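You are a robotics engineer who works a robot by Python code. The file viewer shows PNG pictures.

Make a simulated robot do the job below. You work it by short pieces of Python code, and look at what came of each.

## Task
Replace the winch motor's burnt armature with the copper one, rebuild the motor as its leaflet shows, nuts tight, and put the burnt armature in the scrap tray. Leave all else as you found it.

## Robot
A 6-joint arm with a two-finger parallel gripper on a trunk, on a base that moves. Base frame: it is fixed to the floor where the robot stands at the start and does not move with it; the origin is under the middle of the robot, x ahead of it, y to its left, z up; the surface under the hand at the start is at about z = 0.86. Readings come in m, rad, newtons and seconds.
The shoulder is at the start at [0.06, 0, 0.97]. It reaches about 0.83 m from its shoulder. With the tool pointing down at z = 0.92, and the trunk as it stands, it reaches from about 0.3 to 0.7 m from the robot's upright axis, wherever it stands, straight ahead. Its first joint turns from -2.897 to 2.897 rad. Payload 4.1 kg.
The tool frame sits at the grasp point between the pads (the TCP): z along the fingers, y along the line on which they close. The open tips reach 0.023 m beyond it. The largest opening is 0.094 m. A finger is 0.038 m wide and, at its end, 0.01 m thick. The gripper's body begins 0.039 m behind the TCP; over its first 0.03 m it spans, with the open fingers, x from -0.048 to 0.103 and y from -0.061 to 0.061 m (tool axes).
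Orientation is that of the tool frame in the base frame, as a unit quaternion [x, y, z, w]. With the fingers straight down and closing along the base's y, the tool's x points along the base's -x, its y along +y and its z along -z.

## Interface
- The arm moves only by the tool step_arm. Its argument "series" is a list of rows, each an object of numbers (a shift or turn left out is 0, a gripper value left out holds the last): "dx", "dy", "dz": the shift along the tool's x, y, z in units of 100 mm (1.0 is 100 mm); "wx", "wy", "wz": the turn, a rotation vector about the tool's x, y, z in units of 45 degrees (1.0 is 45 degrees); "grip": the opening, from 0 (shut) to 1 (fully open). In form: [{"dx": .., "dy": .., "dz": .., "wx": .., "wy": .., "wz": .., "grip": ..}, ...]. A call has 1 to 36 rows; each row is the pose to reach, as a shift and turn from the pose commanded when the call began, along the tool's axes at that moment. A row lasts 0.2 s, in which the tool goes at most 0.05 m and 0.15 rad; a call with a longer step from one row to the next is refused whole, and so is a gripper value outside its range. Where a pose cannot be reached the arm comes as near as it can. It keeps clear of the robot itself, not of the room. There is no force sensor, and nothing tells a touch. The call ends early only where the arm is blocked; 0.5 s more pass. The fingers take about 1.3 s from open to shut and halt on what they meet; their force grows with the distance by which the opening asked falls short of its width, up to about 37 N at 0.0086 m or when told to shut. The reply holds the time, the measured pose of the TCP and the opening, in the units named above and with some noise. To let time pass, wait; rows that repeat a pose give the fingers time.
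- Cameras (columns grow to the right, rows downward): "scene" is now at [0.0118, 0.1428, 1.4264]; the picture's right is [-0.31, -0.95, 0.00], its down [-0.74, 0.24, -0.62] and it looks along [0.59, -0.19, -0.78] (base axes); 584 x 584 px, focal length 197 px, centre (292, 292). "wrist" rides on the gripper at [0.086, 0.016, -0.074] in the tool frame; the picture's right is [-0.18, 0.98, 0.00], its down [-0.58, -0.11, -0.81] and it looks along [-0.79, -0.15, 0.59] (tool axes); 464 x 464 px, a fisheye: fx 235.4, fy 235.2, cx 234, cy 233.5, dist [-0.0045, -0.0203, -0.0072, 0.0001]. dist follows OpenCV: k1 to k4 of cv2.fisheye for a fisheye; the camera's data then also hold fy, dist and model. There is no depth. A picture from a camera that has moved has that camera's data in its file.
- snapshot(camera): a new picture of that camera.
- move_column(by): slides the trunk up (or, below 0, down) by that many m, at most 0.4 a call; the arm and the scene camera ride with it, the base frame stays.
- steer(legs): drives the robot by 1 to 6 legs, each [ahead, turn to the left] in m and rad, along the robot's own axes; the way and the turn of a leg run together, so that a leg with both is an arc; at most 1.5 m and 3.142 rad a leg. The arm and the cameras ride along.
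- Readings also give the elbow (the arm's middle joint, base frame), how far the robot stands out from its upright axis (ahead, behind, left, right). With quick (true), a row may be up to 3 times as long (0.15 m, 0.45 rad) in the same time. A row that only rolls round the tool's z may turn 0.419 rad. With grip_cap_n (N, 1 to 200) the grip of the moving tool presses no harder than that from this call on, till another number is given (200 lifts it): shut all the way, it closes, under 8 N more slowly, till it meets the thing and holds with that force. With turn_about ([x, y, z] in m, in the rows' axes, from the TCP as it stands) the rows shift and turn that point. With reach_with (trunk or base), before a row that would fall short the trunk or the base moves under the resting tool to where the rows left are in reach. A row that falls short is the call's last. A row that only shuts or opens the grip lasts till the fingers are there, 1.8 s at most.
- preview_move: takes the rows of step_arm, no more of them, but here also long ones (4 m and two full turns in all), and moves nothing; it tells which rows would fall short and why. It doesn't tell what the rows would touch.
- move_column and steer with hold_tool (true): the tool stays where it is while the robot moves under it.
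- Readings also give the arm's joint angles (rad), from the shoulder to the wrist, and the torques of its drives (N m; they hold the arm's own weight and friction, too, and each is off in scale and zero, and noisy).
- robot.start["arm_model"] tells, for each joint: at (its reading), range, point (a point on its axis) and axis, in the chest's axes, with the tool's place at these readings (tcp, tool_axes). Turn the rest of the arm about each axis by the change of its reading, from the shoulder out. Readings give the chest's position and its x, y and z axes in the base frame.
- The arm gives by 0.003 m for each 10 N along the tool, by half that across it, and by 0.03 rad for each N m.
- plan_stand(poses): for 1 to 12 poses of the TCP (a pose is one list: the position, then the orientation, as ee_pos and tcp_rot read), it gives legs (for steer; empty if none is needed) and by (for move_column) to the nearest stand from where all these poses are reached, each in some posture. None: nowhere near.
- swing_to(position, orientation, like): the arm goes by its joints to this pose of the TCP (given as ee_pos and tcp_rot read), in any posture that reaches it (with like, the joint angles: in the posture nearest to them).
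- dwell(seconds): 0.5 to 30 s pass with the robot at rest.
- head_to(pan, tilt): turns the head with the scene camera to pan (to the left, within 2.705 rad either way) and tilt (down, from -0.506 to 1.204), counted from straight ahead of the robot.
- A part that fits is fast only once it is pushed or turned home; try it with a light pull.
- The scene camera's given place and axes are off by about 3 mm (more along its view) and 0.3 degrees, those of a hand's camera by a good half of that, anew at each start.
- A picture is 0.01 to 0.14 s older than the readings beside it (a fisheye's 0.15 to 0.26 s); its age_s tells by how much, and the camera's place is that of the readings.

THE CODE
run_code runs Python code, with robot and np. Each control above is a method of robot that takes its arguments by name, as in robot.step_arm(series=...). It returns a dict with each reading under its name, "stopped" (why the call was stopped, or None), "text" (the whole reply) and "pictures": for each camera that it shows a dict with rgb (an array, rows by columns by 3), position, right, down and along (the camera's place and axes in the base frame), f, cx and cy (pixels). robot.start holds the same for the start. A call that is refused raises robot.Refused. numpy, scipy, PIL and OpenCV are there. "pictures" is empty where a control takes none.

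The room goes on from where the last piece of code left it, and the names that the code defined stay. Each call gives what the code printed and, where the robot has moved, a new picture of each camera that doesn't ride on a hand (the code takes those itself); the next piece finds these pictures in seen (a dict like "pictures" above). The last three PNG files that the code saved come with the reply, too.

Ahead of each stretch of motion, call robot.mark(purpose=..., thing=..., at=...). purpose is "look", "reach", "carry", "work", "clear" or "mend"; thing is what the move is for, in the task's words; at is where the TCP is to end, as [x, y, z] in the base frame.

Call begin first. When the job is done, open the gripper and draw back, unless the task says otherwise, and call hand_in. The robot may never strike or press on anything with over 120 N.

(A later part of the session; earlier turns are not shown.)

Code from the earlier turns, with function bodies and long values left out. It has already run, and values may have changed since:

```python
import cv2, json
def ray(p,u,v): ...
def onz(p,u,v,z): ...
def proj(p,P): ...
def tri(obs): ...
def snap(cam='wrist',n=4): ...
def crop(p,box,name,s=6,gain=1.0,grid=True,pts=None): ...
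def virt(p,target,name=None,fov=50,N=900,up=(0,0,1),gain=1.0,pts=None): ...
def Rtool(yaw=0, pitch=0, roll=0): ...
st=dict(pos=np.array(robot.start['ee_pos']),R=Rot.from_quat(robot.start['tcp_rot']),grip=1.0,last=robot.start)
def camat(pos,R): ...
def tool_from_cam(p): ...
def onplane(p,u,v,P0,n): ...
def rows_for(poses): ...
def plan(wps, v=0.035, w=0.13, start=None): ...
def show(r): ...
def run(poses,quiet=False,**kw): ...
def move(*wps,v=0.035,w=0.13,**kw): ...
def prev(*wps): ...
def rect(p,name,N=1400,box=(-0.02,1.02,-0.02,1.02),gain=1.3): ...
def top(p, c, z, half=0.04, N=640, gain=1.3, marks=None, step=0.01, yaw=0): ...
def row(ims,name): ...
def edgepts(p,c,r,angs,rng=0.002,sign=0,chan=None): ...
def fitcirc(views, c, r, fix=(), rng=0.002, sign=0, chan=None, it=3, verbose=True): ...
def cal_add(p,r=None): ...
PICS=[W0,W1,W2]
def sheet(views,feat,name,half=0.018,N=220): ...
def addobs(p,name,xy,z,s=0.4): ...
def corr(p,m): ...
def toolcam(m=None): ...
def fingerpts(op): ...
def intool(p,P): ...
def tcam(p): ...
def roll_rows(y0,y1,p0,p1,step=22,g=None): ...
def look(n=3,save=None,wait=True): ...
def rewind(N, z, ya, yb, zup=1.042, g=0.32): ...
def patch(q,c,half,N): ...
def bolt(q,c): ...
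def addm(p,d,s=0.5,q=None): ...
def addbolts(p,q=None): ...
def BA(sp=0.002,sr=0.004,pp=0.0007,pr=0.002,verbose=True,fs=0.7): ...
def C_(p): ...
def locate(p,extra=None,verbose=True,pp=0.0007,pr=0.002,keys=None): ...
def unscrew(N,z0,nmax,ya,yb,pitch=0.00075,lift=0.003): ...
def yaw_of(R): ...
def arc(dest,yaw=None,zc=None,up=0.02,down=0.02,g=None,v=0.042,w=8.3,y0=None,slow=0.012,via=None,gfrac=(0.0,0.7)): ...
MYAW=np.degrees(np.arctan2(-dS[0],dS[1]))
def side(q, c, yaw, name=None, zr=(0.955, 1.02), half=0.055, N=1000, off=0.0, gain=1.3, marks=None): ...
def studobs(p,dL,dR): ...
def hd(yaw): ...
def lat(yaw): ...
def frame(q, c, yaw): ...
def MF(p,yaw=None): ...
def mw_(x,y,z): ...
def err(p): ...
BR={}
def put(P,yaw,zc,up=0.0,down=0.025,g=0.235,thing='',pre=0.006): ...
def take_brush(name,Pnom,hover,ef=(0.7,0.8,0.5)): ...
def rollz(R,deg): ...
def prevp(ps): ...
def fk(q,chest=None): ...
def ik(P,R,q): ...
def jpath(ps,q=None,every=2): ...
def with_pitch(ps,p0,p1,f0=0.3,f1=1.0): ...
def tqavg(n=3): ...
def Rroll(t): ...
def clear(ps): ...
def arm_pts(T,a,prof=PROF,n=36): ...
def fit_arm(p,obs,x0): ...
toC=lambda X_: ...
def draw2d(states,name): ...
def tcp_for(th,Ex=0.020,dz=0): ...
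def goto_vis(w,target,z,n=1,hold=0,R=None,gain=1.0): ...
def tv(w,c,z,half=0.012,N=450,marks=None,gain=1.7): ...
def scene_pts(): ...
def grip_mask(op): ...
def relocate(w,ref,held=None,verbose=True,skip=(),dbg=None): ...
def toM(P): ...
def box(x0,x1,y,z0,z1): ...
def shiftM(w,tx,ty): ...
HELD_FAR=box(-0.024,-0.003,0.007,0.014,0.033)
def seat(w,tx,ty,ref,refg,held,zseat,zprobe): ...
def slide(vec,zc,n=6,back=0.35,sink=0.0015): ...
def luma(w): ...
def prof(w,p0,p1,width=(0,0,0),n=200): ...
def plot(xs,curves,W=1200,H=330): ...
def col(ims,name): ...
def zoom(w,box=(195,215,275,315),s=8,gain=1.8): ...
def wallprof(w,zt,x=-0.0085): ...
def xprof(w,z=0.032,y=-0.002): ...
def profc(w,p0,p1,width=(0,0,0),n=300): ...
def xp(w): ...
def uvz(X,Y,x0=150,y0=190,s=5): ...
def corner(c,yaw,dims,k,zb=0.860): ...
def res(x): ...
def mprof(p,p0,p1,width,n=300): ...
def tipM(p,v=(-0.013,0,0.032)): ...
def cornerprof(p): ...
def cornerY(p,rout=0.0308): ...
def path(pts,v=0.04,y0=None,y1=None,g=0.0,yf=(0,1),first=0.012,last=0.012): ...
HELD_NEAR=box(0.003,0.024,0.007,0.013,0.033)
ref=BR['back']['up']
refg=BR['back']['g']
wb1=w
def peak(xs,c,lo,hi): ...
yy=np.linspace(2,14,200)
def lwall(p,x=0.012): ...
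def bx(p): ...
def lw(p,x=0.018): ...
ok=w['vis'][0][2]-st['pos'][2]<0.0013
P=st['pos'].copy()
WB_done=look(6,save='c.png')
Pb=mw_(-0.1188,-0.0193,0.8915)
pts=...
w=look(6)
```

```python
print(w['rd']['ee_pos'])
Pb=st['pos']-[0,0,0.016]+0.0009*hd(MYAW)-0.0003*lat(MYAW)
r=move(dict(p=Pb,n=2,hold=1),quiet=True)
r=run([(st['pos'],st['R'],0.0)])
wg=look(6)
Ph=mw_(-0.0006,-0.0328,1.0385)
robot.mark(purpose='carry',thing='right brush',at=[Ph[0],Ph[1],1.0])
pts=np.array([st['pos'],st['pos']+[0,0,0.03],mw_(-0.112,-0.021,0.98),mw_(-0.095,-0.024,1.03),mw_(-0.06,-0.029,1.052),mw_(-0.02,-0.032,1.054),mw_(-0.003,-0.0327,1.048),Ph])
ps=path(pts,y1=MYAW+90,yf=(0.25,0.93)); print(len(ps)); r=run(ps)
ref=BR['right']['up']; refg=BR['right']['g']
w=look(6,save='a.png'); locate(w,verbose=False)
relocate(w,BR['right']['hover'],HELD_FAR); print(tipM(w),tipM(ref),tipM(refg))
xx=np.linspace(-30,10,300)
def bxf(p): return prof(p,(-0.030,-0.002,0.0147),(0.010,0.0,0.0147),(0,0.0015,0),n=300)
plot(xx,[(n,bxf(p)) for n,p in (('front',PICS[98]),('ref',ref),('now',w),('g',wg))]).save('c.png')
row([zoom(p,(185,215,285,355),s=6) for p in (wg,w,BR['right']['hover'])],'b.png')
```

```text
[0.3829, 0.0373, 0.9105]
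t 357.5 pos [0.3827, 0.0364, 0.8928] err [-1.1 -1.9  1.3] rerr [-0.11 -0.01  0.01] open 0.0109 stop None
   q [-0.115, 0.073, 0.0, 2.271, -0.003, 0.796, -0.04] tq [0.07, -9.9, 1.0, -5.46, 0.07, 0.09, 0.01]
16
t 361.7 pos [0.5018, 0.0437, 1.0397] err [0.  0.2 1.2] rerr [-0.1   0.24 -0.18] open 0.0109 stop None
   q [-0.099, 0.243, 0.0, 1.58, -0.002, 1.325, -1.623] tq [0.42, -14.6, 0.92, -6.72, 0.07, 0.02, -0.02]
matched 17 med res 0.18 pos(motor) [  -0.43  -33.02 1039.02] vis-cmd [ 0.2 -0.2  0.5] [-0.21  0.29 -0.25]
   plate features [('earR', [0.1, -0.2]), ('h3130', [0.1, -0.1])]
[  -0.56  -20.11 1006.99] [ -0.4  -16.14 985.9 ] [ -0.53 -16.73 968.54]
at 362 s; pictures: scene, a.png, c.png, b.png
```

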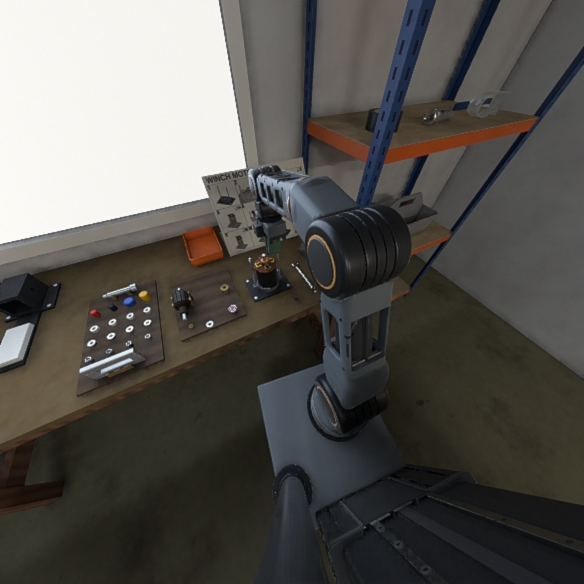

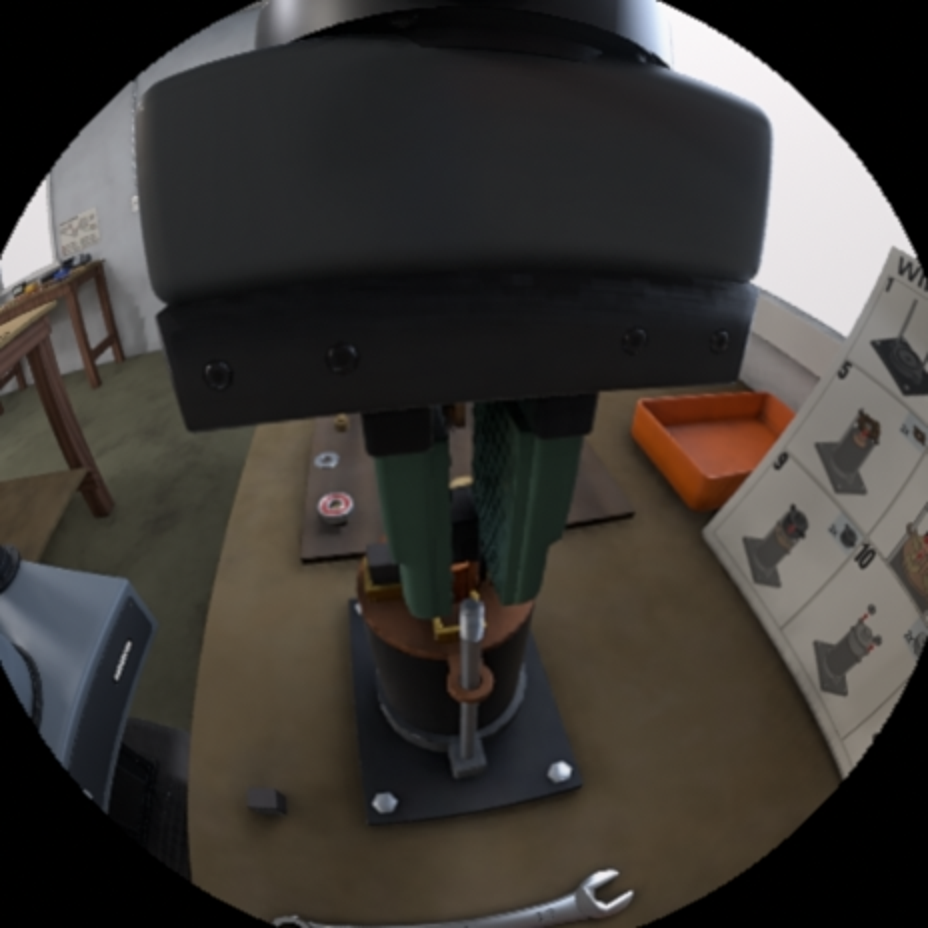

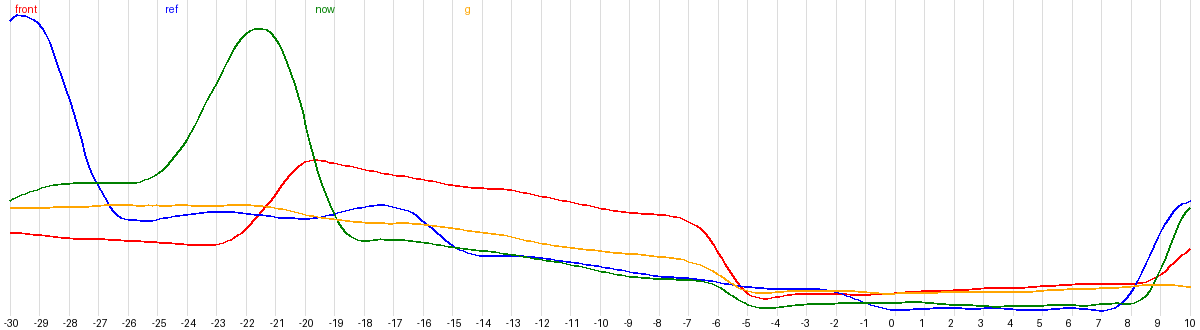

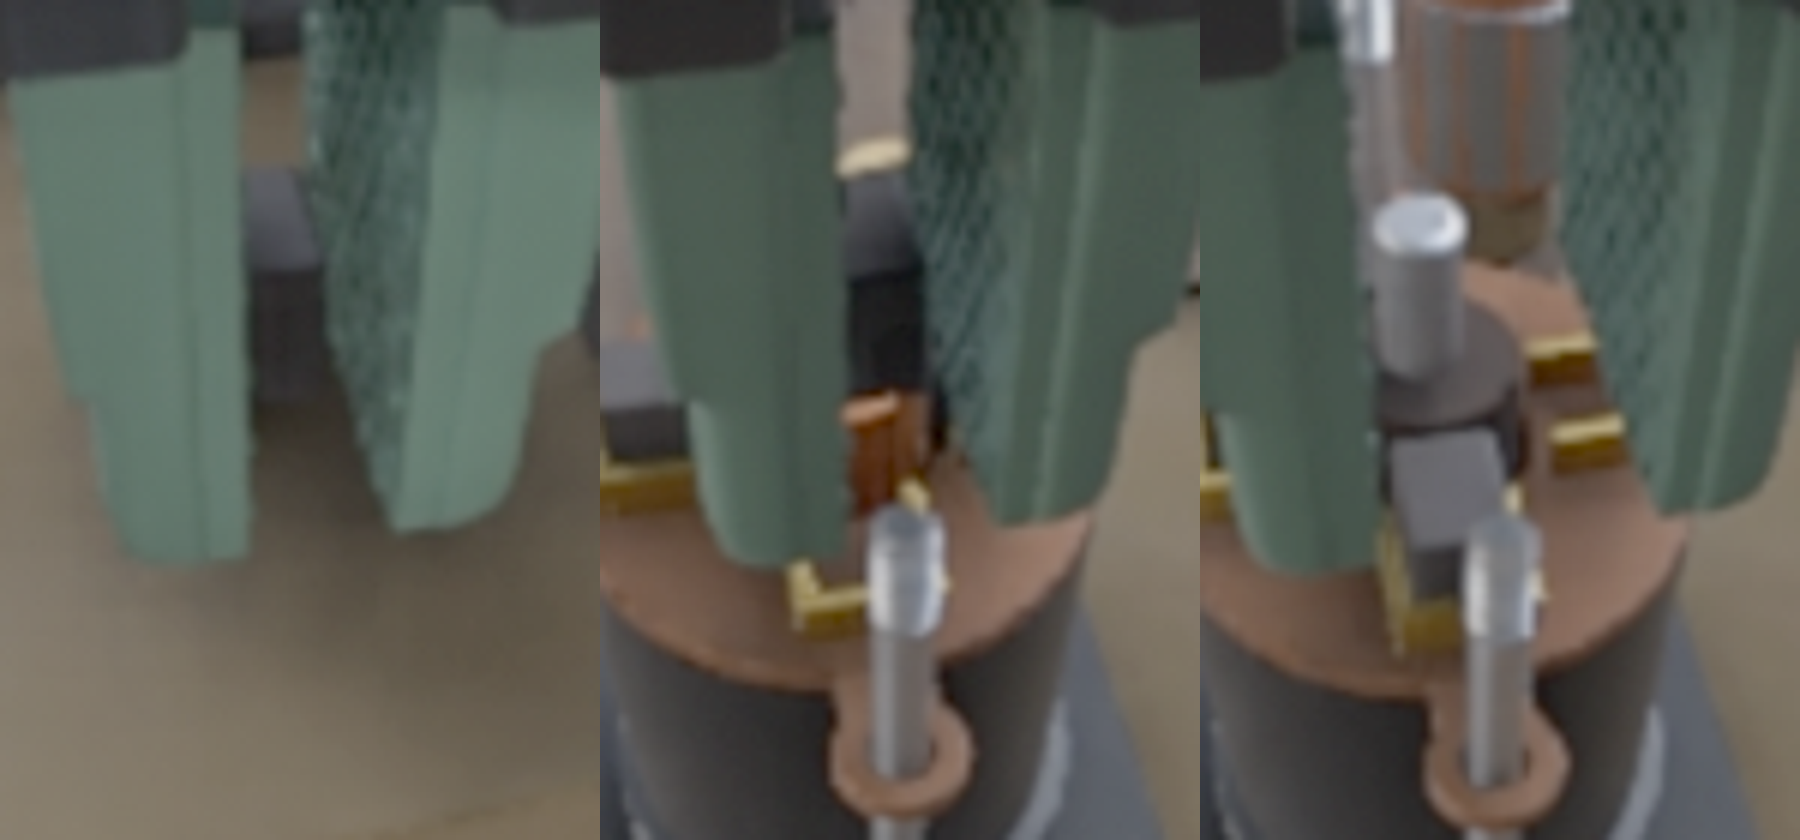

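```python
wr1=w
row([top(MF(p,MYAW+90),(-0.03,0.0),0.9753,0.025,800,gain=1.6,step=0.002) for p in (w,BR['right']['hover'])],'a.png')
def mprof2(p,yaw,p0,p1,width,n=300):
    q=MF(p,yaw); Y=cv2.cvtColor(p['rgb'].astype(np.float32),cv2.COLOR_RGB2GRAY); t=np.linspace(0,1,n)[:,None]; o=[]
    for k in np.linspace(-1,1,7):
        m=proj(q,np.array(p0)+(np.array(p1)-p0)*t+k*np.array(width)).astype(np.float32); o.append(cv2.remap(Y,m[None,:,0],m[None,:,1],cv2.INTER_CUBIC)[0])
    return np.mean(o,0)
L=[('now',w),('hover',BR['right']['hover']),('up',ref),('g',refg)]; Y_=MYAW+90
col([plot(np.linspace(2,14,300),[(n,mprof2(p,Y_,(-0.027,0.002,0.9753),(-0.027,0.014,0.9753),(0.001,0,0))) for n,p in L[:2]],H=300),
     plot(np.linspace(-12,12,300),[(n,mprof2(p,Y_,(-0.047,-0.012,0.9687),(-0.047,0.012,0.9687),(0.001,0,0))) for n,p in L],H=300),
     plot(np.linspace(-40,-22,300),[(n,mprof2(p,Y_,(-0.040,0.003,0.9753),(-0.022,0.003,0.9753),(0,0.001,0))) for n,p in L[:3]],H=300)],'b.png')
```

```text
at 362 s; pictures: a.png, b.png
```

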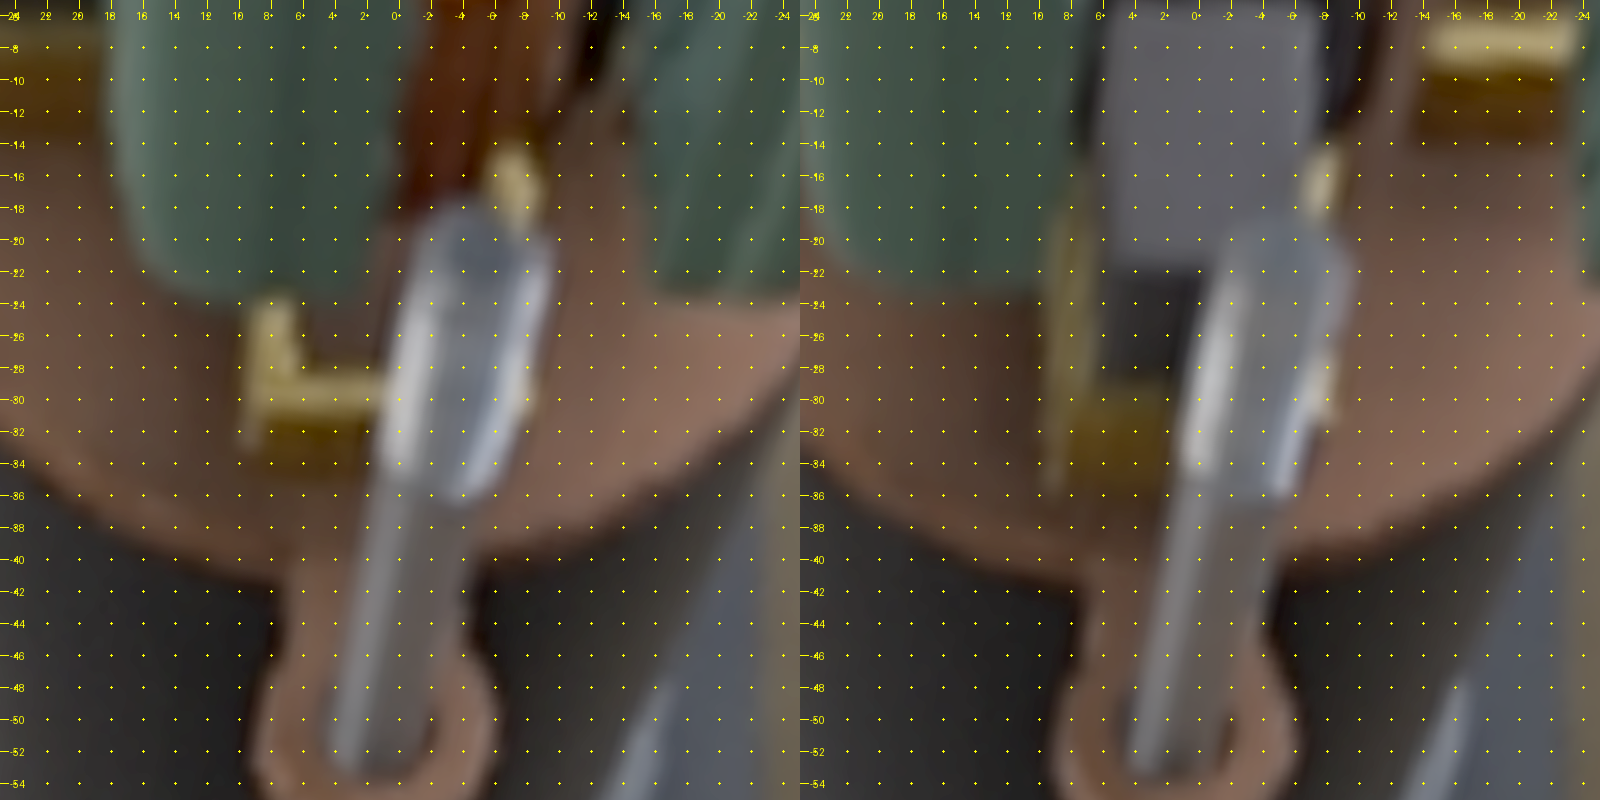

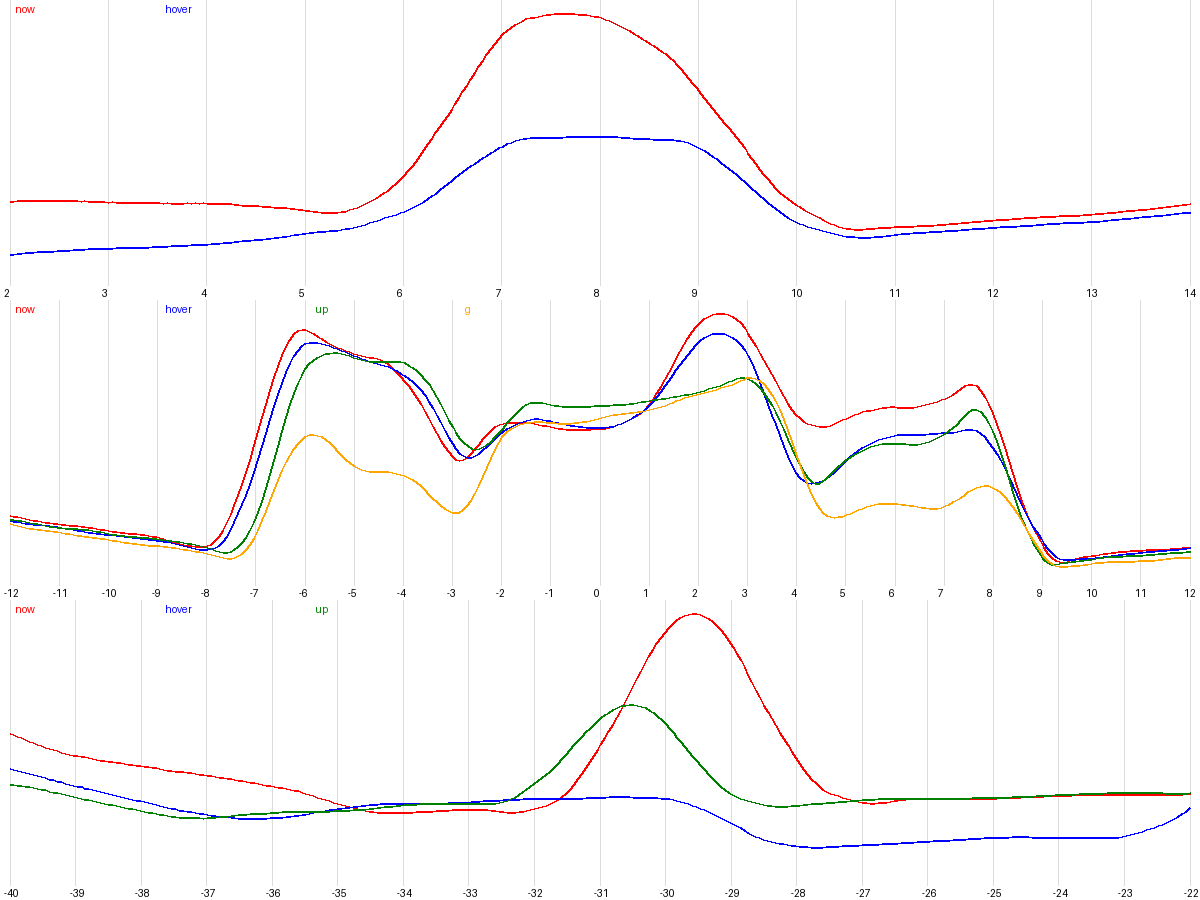

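```python
P=st['pos']+0.0002*hd(MYAW)-0.0002*lat(MYAW)
r=move(dict(p=[P[0],P[1],1.020],n=2),dict(p=[P[0],P[1],1.0095],n=3),quiet=True)
w=look(6); locate(w,verbose=False); relocate(w,ref,HELD_FAR); show(st['last'])
print(tipM(w,(-0.0133,0,0.032)))
def earprof(p,Y_): return mprof2(p,Y_,(-0.047,-0.012,0.9687),(-0.047,0.012,0.9687),(0.001,0,0))
plot(np.linspace(-12,12,300),[(n,earprof(p,Y_)) for n,p in (('now',w),('prev',wr1),('up',ref),('g',refg))],H=300).save('b.png')
row([zoom(p,(185,215,285,355),s=6) for p in (w,refg)],'a.png')
```

```text
matched 15 med res 0.3 pos(motor) [   0.24  -34.03 1008.31] vis-cmd [ 0.8 -0.9 -1.2] [-0.24  0.4  -0.23]
   plate features []
t 363.9 pos [0.5016, 0.0425, 1.009] err [-0.4 -0.9 -0.5] rerr [-0.1   0.24 -0.18] open 0.0109 stop None
   q [-0.096, 0.26, 0.0, 1.642, -0.002, 1.243, -1.627] tq [0.11, -14.41, 0.84, -6.99, 0.05, 0.09, 0.01]
[  0.05 -20.83 976.27]
at 364 s; pictures: scene, b.png, a.png
```

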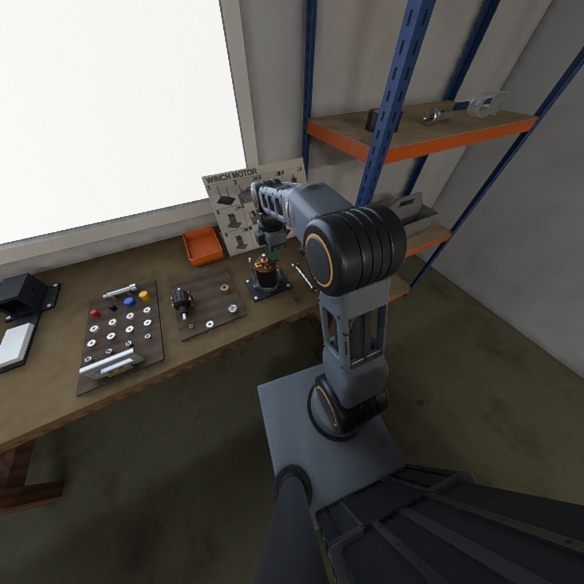

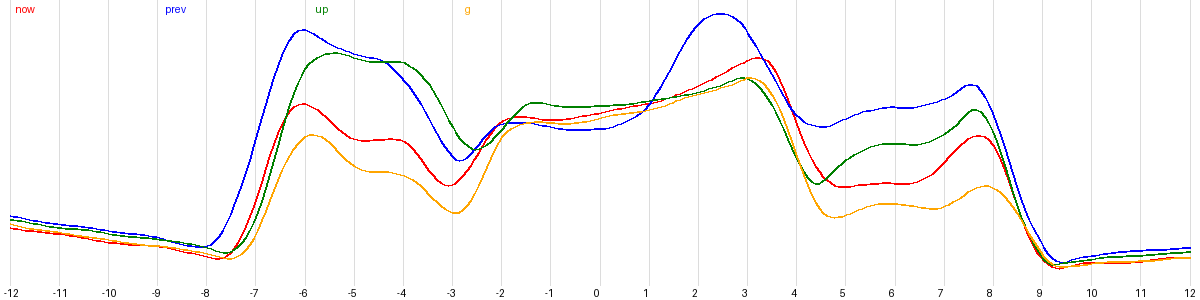

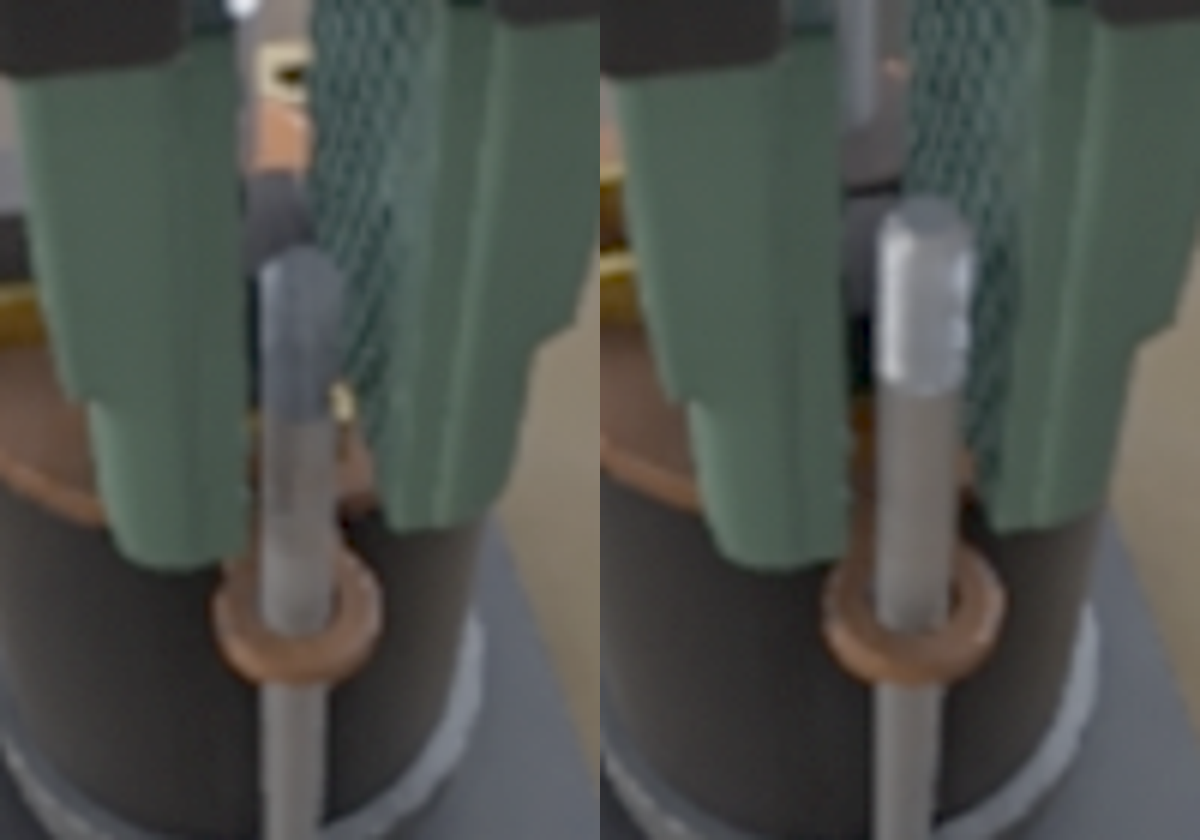

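```python
P=st['pos']-0.0005*hd(MYAW)+0.0008*lat(MYAW)
r=move(dict(p=[P[0],P[1],1.0098],n=1,hold=1),dict(p=[P[0],P[1],1.0055],v=0.0015),quiet=True)
w=look(6); locate(w,verbose=False); relocate(w,ref,HELD_FAR); show(st['last'])
print(tipM(w,(-0.0133,0,0.032)))
ok=w['vis'][0][2]<1.0062; print(ok)
if ok:
    robot.mark(purpose='work',thing='right brush',at=[P[0],P[1],0.9995])
    r=move(dict(p=[P[0],P[1],0.9992],v=0.002,hold=1),quiet=True)
    w=look(6); locate(w,verbose=False); relocate(w,refg,HELD_FAR); show(st['last'])
row([zoom(p,(185,215,285,355),s=6) for p in (w,refg)],'a.png')
```

```text
matched 14 med res 0.32 pos(motor) [   0.19  -32.6  1005.  ] vis-cmd [ 1.1 -0.2 -0.5] [-0.31  0.47 -0.16]
   plate features []
t 365.7 pos [0.5026, 0.0436, 1.0056] err [ 1.2 -0.5  0.1] rerr [-0.19  0.31 -0.18] open 0.0109 stop None
   q [-0.099, 0.262, 0.0, 1.653, -0.002, 1.232, -1.623] tq [-0.09, -14.36, 1.0, -6.88, 0.05, 0.1, 0.02]
[ -0.06 -19.43 972.95]
True
matched 17 med res 0.21 pos(motor) [  -0.41  -32.86 1000.44] vis-cmd [ 0.6 -0.6  1.2] [-0.09  0.26 -0.2 ]
   plate features []
t 367.2 pos [0.5037, 0.0429, 1.0005] err [ 2.3 -1.2  1.3] rerr [-0.01  0.16 -0.18] open 0.0109 stop None
   q [-0.099, 0.267, 0.0, 1.662, 0.0, 1.216, -1.623] tq [-0.15, -13.37, 0.96, -5.88, 0.06, 0.17, 0.02]
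at 367 s; pictures: scene, a.png
```

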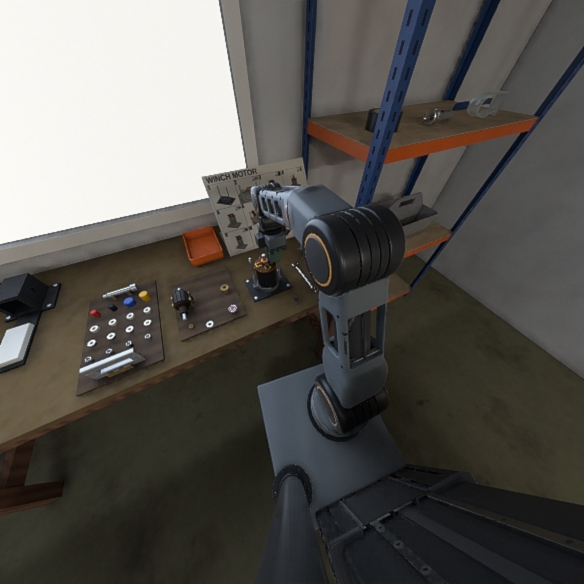

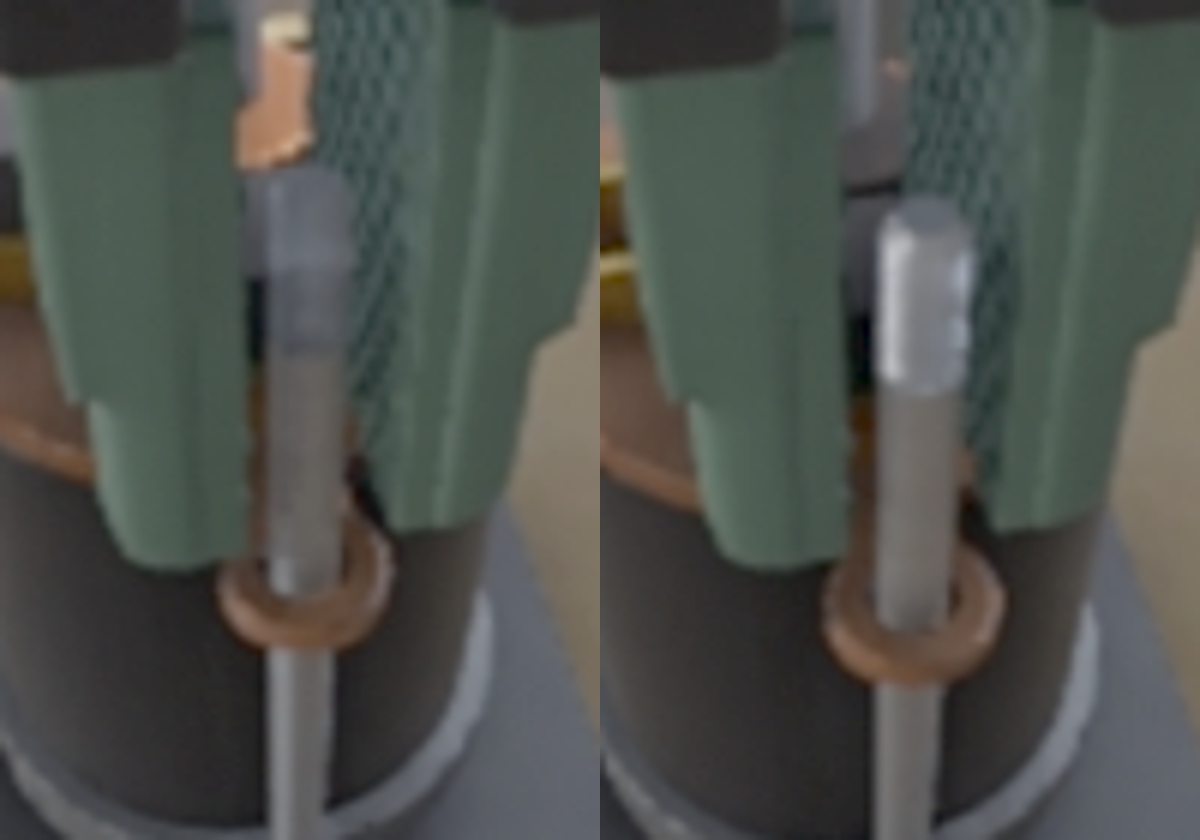

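```python
P=st['pos'].copy()
robot.mark(purpose='clear',thing='right brush',at=[P[0],P[1],1.04])
r=run([(P+[0,0,0.0015],st['R'],0.20)],quiet=True)
r=move(dict(p=[P[0],P[1],1.012],n=2,g=0.20),dict(p=[P[0],P[1],1.042],n=1,g=0.225),quiet=True)
WR_done=look(6,save='c.png'); locate(WR_done,verbose=False); relocate(WR_done,BR['right']['hover'])
Pb=mw_(-0.1193,-0.0590,0.8912)
robot.mark(purpose='reach',thing='left brush',at=Pb.tolist())
pts=np.array([st['pos'],mw_(-0.02,-0.036,1.046),mw_(-0.06,-0.043,1.04),mw_(-0.095,-0.052,1.015),mw_(-0.115,-0.057,0.97),Pb+[0,0,0.035],Pb+[0,0,0.016]])
ps=path(pts,g=0.225,first=0.02,y1=MYAW,yf=(0.03,0.72)); print(len(ps)); r=run(ps)
w=look(6); print(w['rd']['ee_pos'])
row([top(MF(WR_done,MYAW+90),(-0.01,0.0),0.9753,0.04,800,gain=1.6,step=0.005),tv(w,(-0.012,0),w['rd']['ee_pos'][2]-0.877,0.016,800)],'b.png')
row([zoom(BR['left'][k],(185,200,285,340),s=6) for k in ('hover','g','up')],'a.png')
for k in ('hover','g','up'):
    p=BR['left'][k]; print(k,np.round(toM(p['cmd'][0])*1000,2),np.round(toM(p['vis'][0])*1000,2) if 'vis' in p else None,p['open'])
```

```text
matched 21 med res 0.28 pos(motor) [   0.22  -32.74 1041.27] vis-cmd [ 1.2 -0.4 -0.7] [-0.09  0.24 -0.24]
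   plate features [('earR', [-0.1, -0.6]), ('h1-130', [0.1, 0.4]), ('h3130', [0.0, -0.9]), ('h3115', [0.1, 0.8])]
16
t 373.6 pos [0.3898, -0.002, 0.9074] err [ 1.2 -1.2  0.2] rerr [ 0.13 -0.22 -0.1 ] open 0.021 stop None
   q [0.005, 0.051, 0.0, 2.244, 0.003, 0.843, -0.164] tq [0.23, -9.49, 0.94, -5.9, 0.08, 0.06, -0.02]
[0.3899, -0.002, 0.9075]
hover [  -0.    30.5 1040. ] [   1.75   30.5  1038.8 ] 0.0217
g [  -1.43   30.47 1000.6 ] [  -0.46   29.54 1000.21] 0.0108
up [  -1.43   30.47 1018.6 ] [  -0.13   30.17 1019.24] 0.0108
at 374 s; pictures: scene, c.png, b.png, a.png
```

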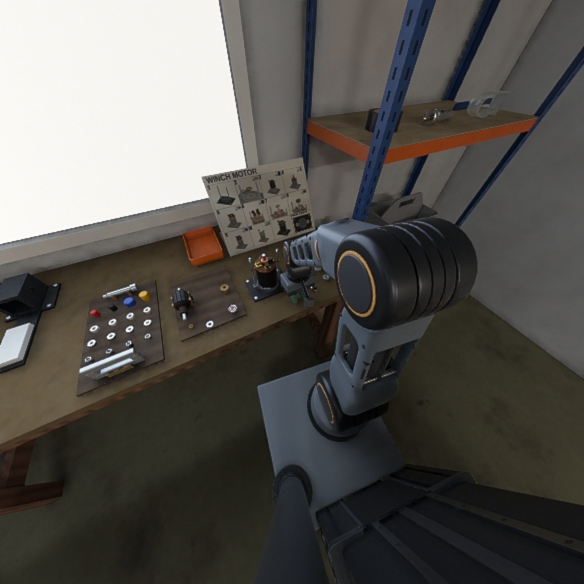

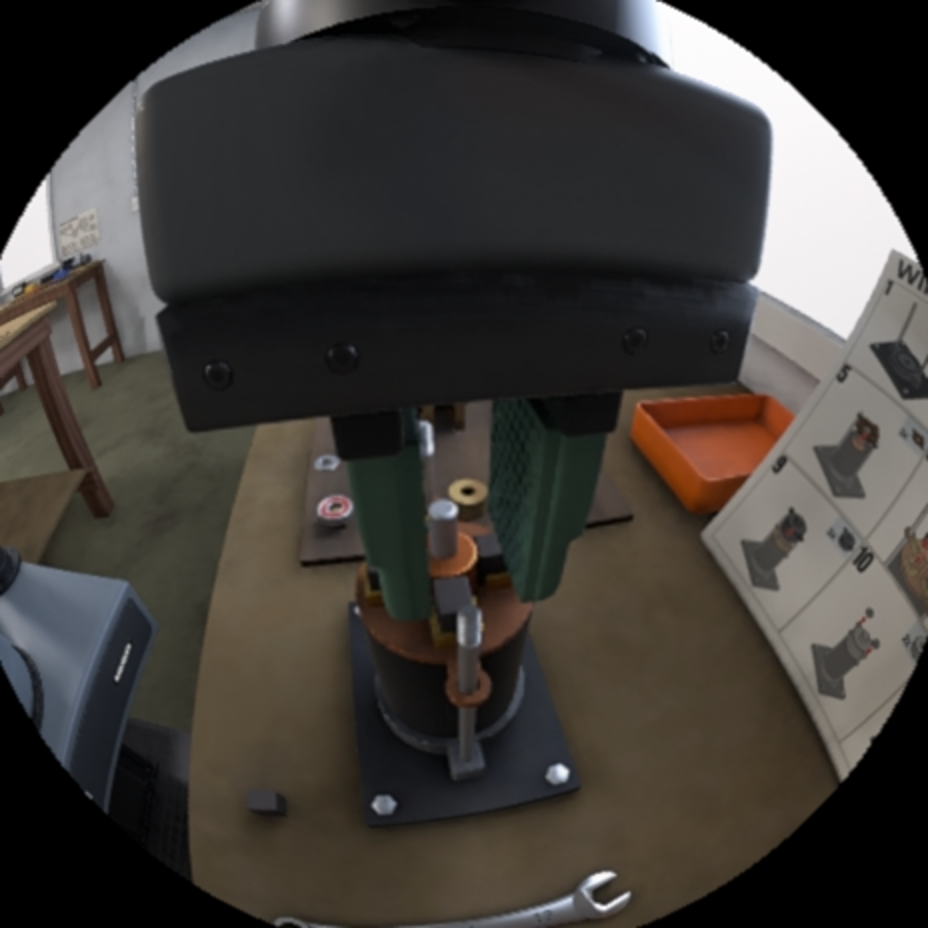

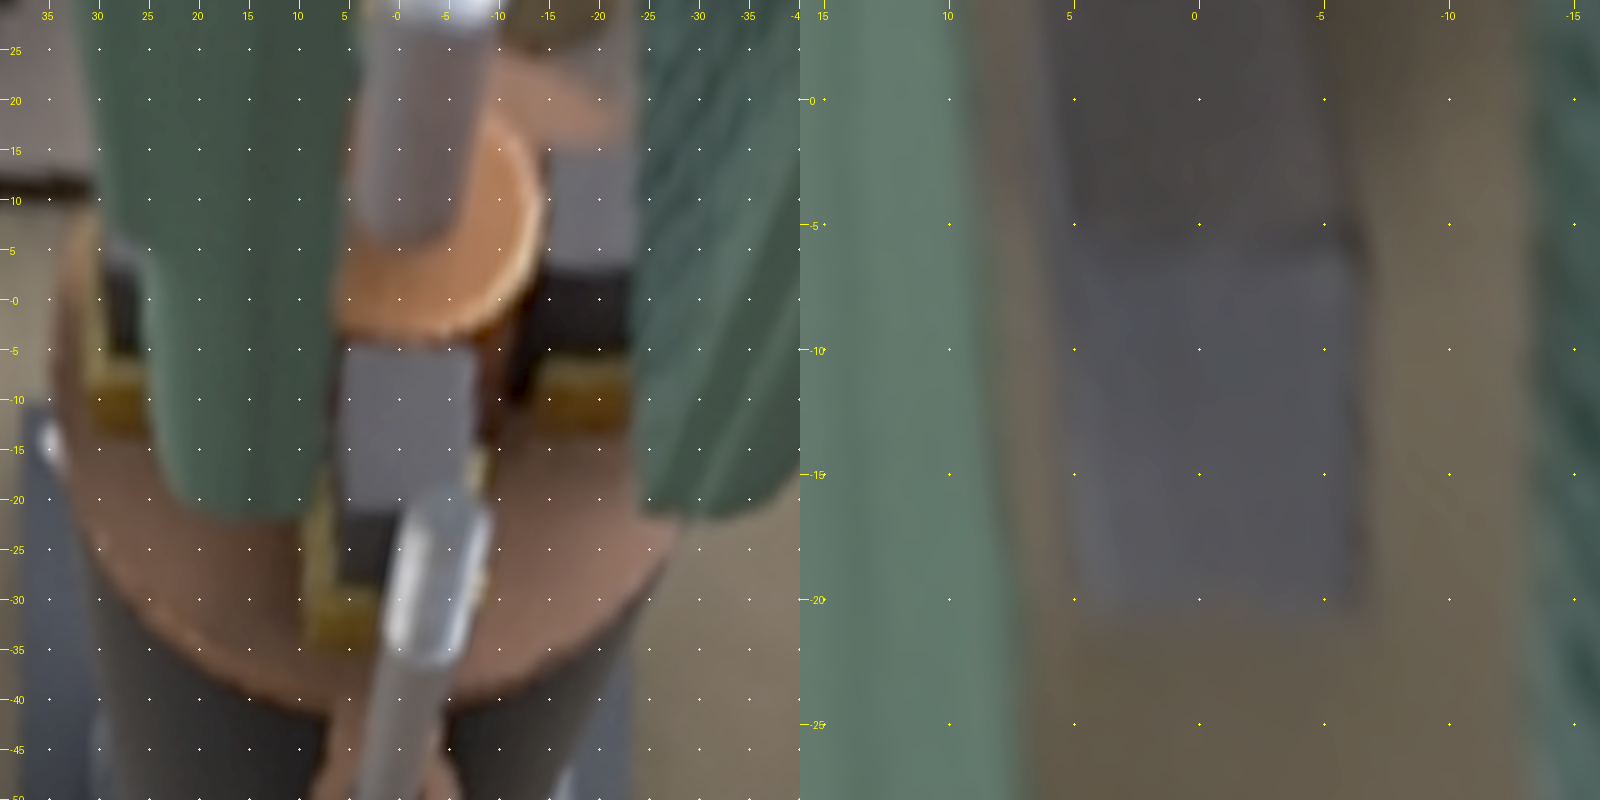

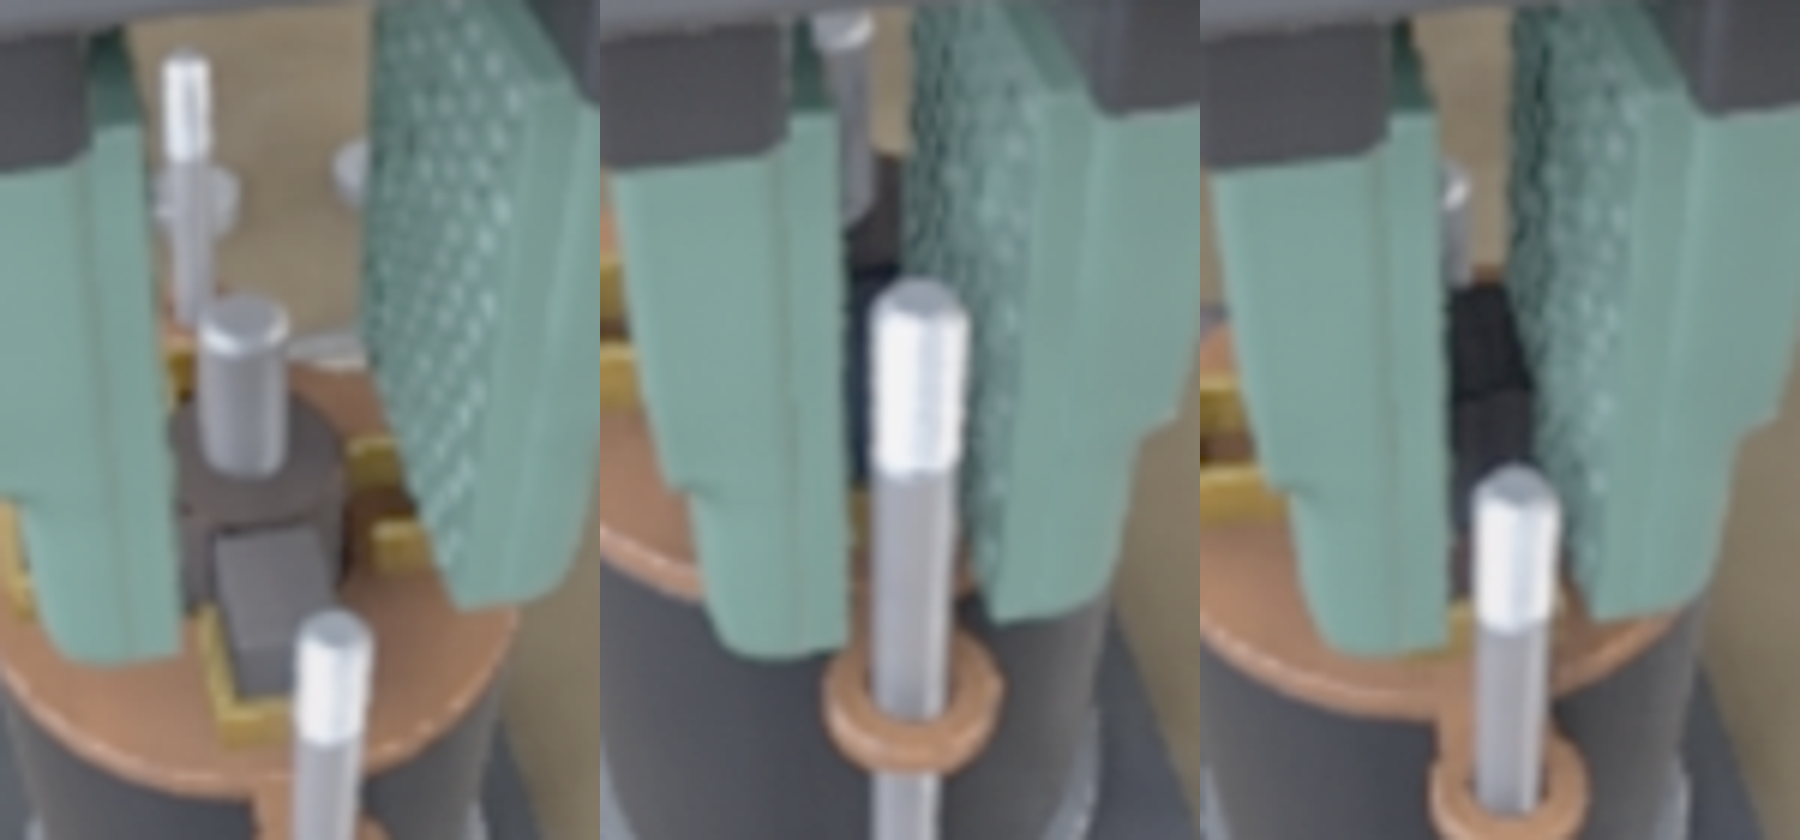

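```python
Pb=st['pos']-[0,0,0.0157]-0.0006*lat(MYAW)-0.0003*hd(MYAW)
r=move(dict(p=Pb,n=2,hold=1),quiet=True)
r=run([(st['pos'],st['R'],0.0)])
wg=look(6)
Ph=mw_(-0.0012,0.0342,1.0385)
robot.mark(purpose='carry',thing='left brush',at=[Ph[0],Ph[1],1.0])
pts=np.array([st['pos'],st['pos']+[0,0,0.03],mw_(-0.112,-0.05,0.98),mw_(-0.092,-0.025,1.03),mw_(-0.058,0.005,1.052),mw_(-0.02,0.028,1.054),mw_(-0.004,0.0335,1.048),Ph])
ps=path(pts,y1=MYAW-90,yf=(0.25,0.93)); print(len(ps)); r=run(ps)
ref=BR['left']['up']; refg=BR['left']['g']
w=look(6); locate(w,verbose=False); wl1=w
relocate(w,BR['left']['hover'],HELD_FAR); print(tipM(w),tipM(ref),tipM(refg))
Y_=MYAW-90
row([zoom(w,(185,215,285,355),s=5)]+[top(MF(p,Y_),(-0.03,0.0),0.9753,0.025,700,gain=1.3,step=0.002) for p in (w,BR['left']['hover'])],'a.png')
L=[('now',w),('hover',BR['left']['hover']),('up',ref),('g',refg)]
col([plot(xx,[(n,bxf(p)) for n,p in (('front',PICS[98]),('right',wr1),('now',w),('g',wg))],H=260),
     plot(np.linspace(2,14,300),[(n,mprof2(p,Y_,(-0.027,0.002,0.9753),(-0.027,0.014,0.9753),(0.001,0,0))) for n,p in L[:2]],H=260),
     plot(np.linspace(-12,12,300),[(n,earprof(p,Y_)) for n,p in L],H=260),
     plot(np.linspace(-40,-22,300),[(n,mprof2(p,Y_,(-0.040,0.003,0.9753),(-0.022,0.003,0.9753),(0,0.001,0))) for n,p in L[:3]],H=260)],'b.png')
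```

```text
t 375.7 pos [0.3905, -0.0012, 0.8916] err [2.1 0.2 0.1] rerr [ 0.13 -0.22 -0.1 ] open 0.0109 stop None
   q [0.007, 0.086, 0.0, 2.258, 0.003, 0.794, -0.164] tq [0.11, -10.12, 0.94, -5.49, 0.07, 0.13, 0.03]
16
t 379.8 pos [0.4909, 0.1092, 1.0408] err [ 0.1 -0.4  2.3] rerr [ 0.15  0.17 -0.01] open 0.0109 stop None
   q [-0.248, 0.241, 0.0, 1.576, 0.002, 1.325, 1.663] tq [-0.34, -13.59, 1.04, -7.35, 0.08, -0.01, 0.01]
matched 17 med res 0.23 pos(motor) [  -0.25   33.48 1040.42] vis-cmd [ 1.1 -0.6  1.9] [ 0.17 -0.1   0.07]
   plate features [('h1130', [-0.6, -0.3])]
[  -0.16   20.56 1008.39] [  0.03  17.18 987.24] [ -0.25  16.65 968.17]
at 380 s; pictures: scene, a.png, b.png
```

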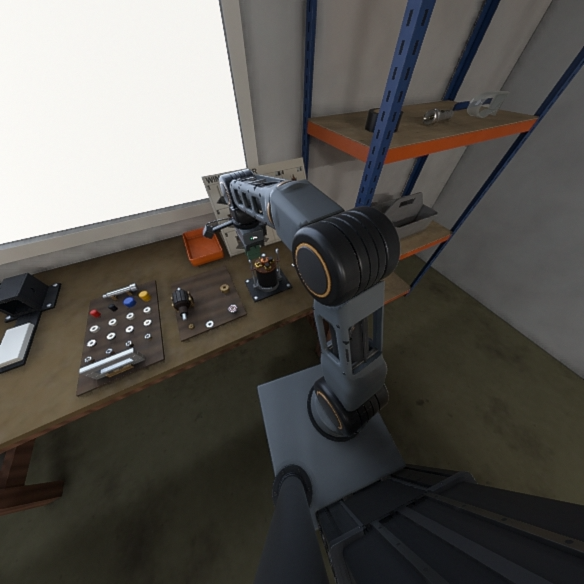

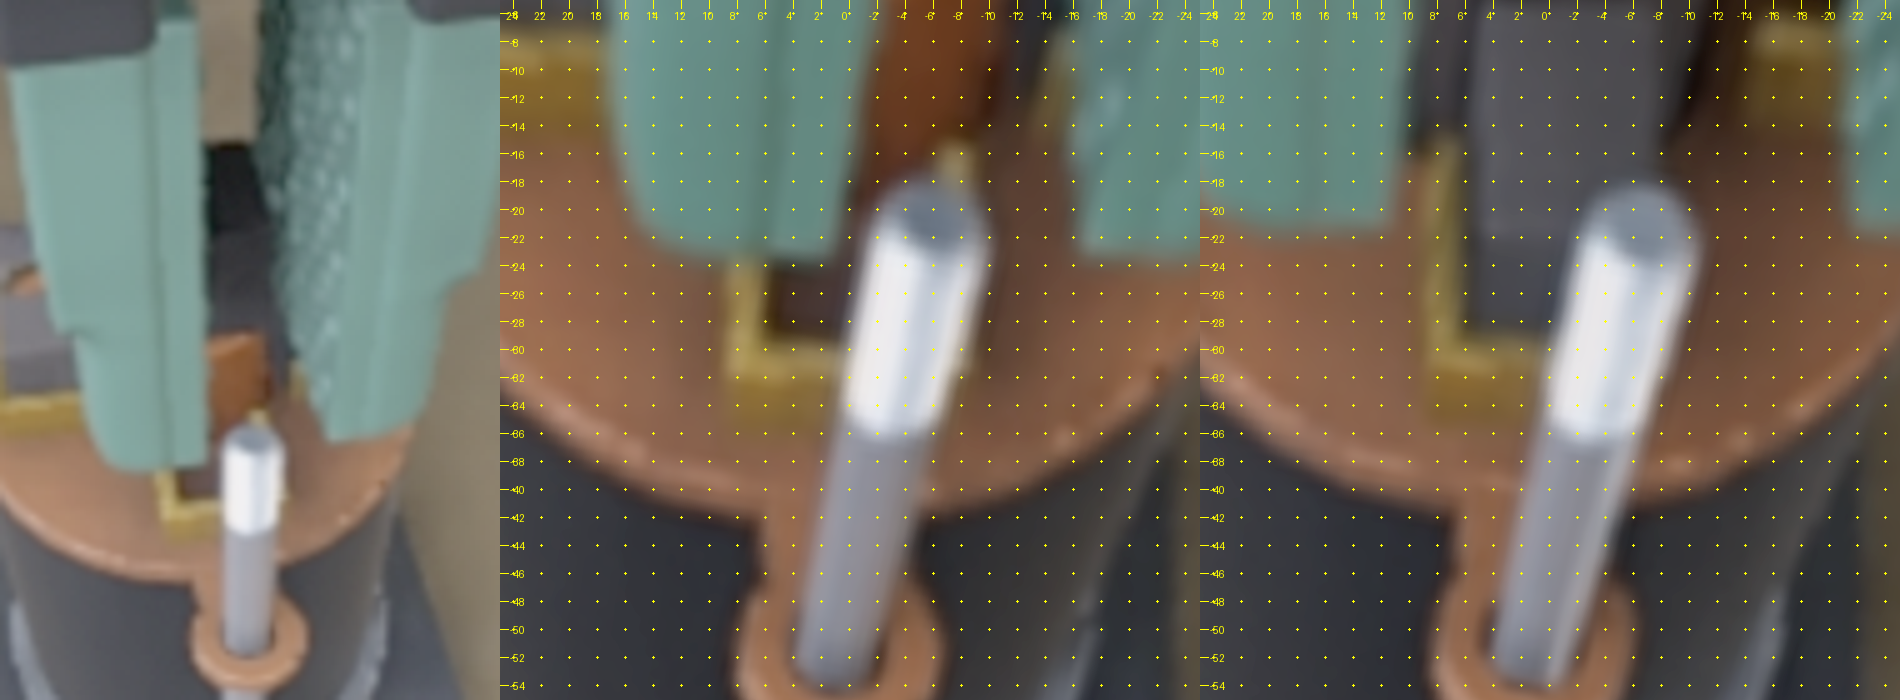

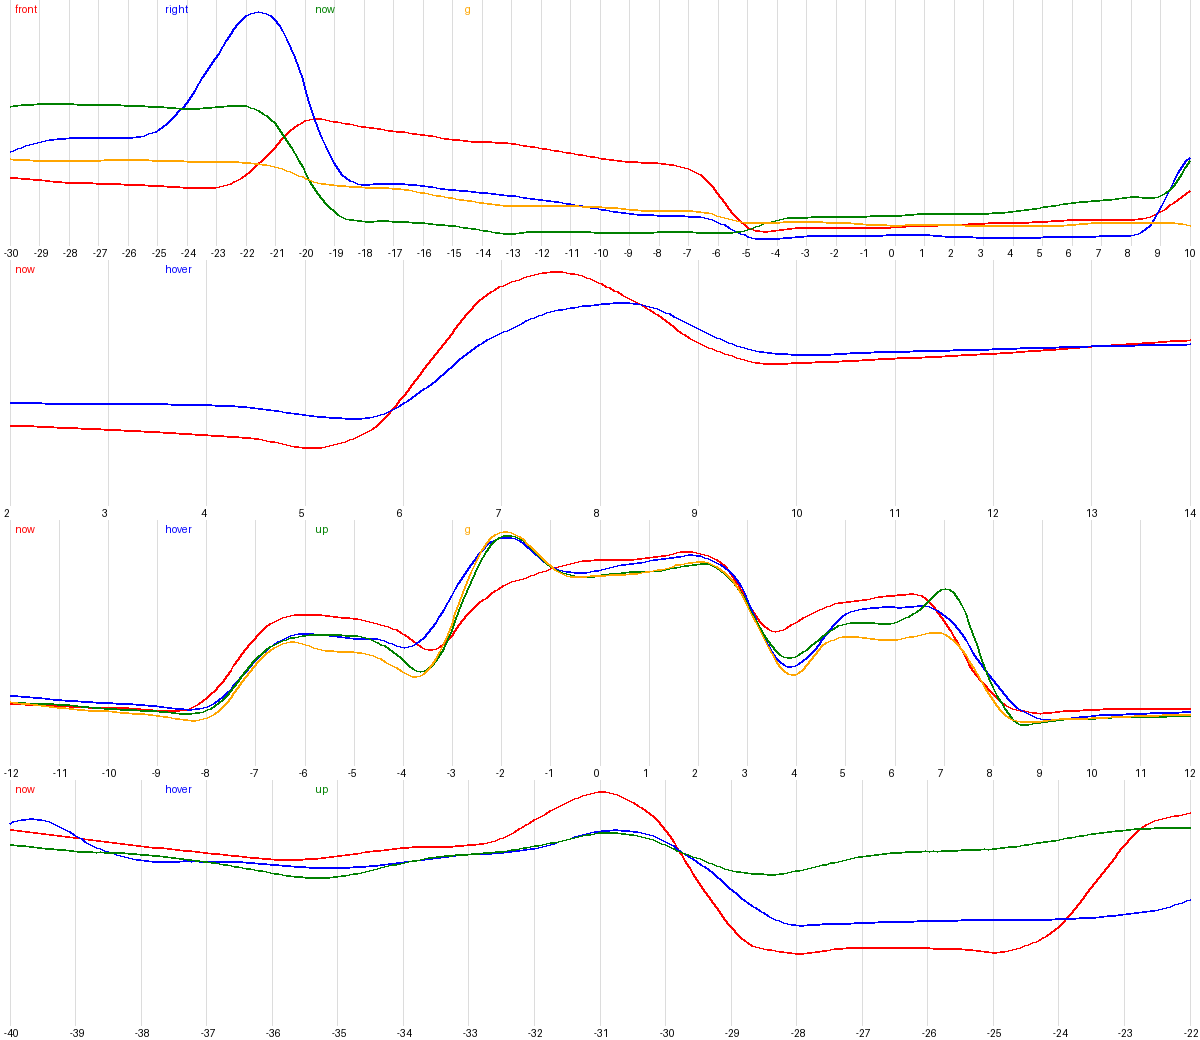

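```python
P=st['pos']-0.0002*hd(MYAW)
r=move(dict(p=[P[0],P[1],1.020],n=2),dict(p=[P[0],P[1],1.009],n=3),quiet=True)
w=look(6); locate(w,verbose=False); relocate(w,ref,HELD_FAR); show(st['last'])
t=tipM(w,(-0.0124,0,0.0315)); print(t)
plot(np.linspace(-12,12,300),[(n,earprof(p,Y_)) for n,p in (('now',w),('prev',wl1),('up',ref),('g',refg))],H=300).save('b.png')
row([zoom(p,(185,215,285,355),s=6) for p in (w,refg)],'a.png')
```

```text
matched 14 med res 0.24 pos(motor) [  -0.35   34.29 1010.35] vis-cmd [1.  0.3 1.4] [0.04 0.01 0.11]
   plate features []
t 382.1 pos [0.4899, 0.1096, 1.0113] err [-0.7  0.   2.3] rerr [ 0.15  0.17 -0.01] open 0.0109 stop None
   q [-0.25, 0.258, 0.0, 1.644, 0.002, 1.241, 1.663] tq [0.06, -14.42, 0.9, -6.94, 0.09, 0.08, 0.02]
[ -0.33  21.91 978.84]
at 382 s; pictures: scene, b.png, a.png
```

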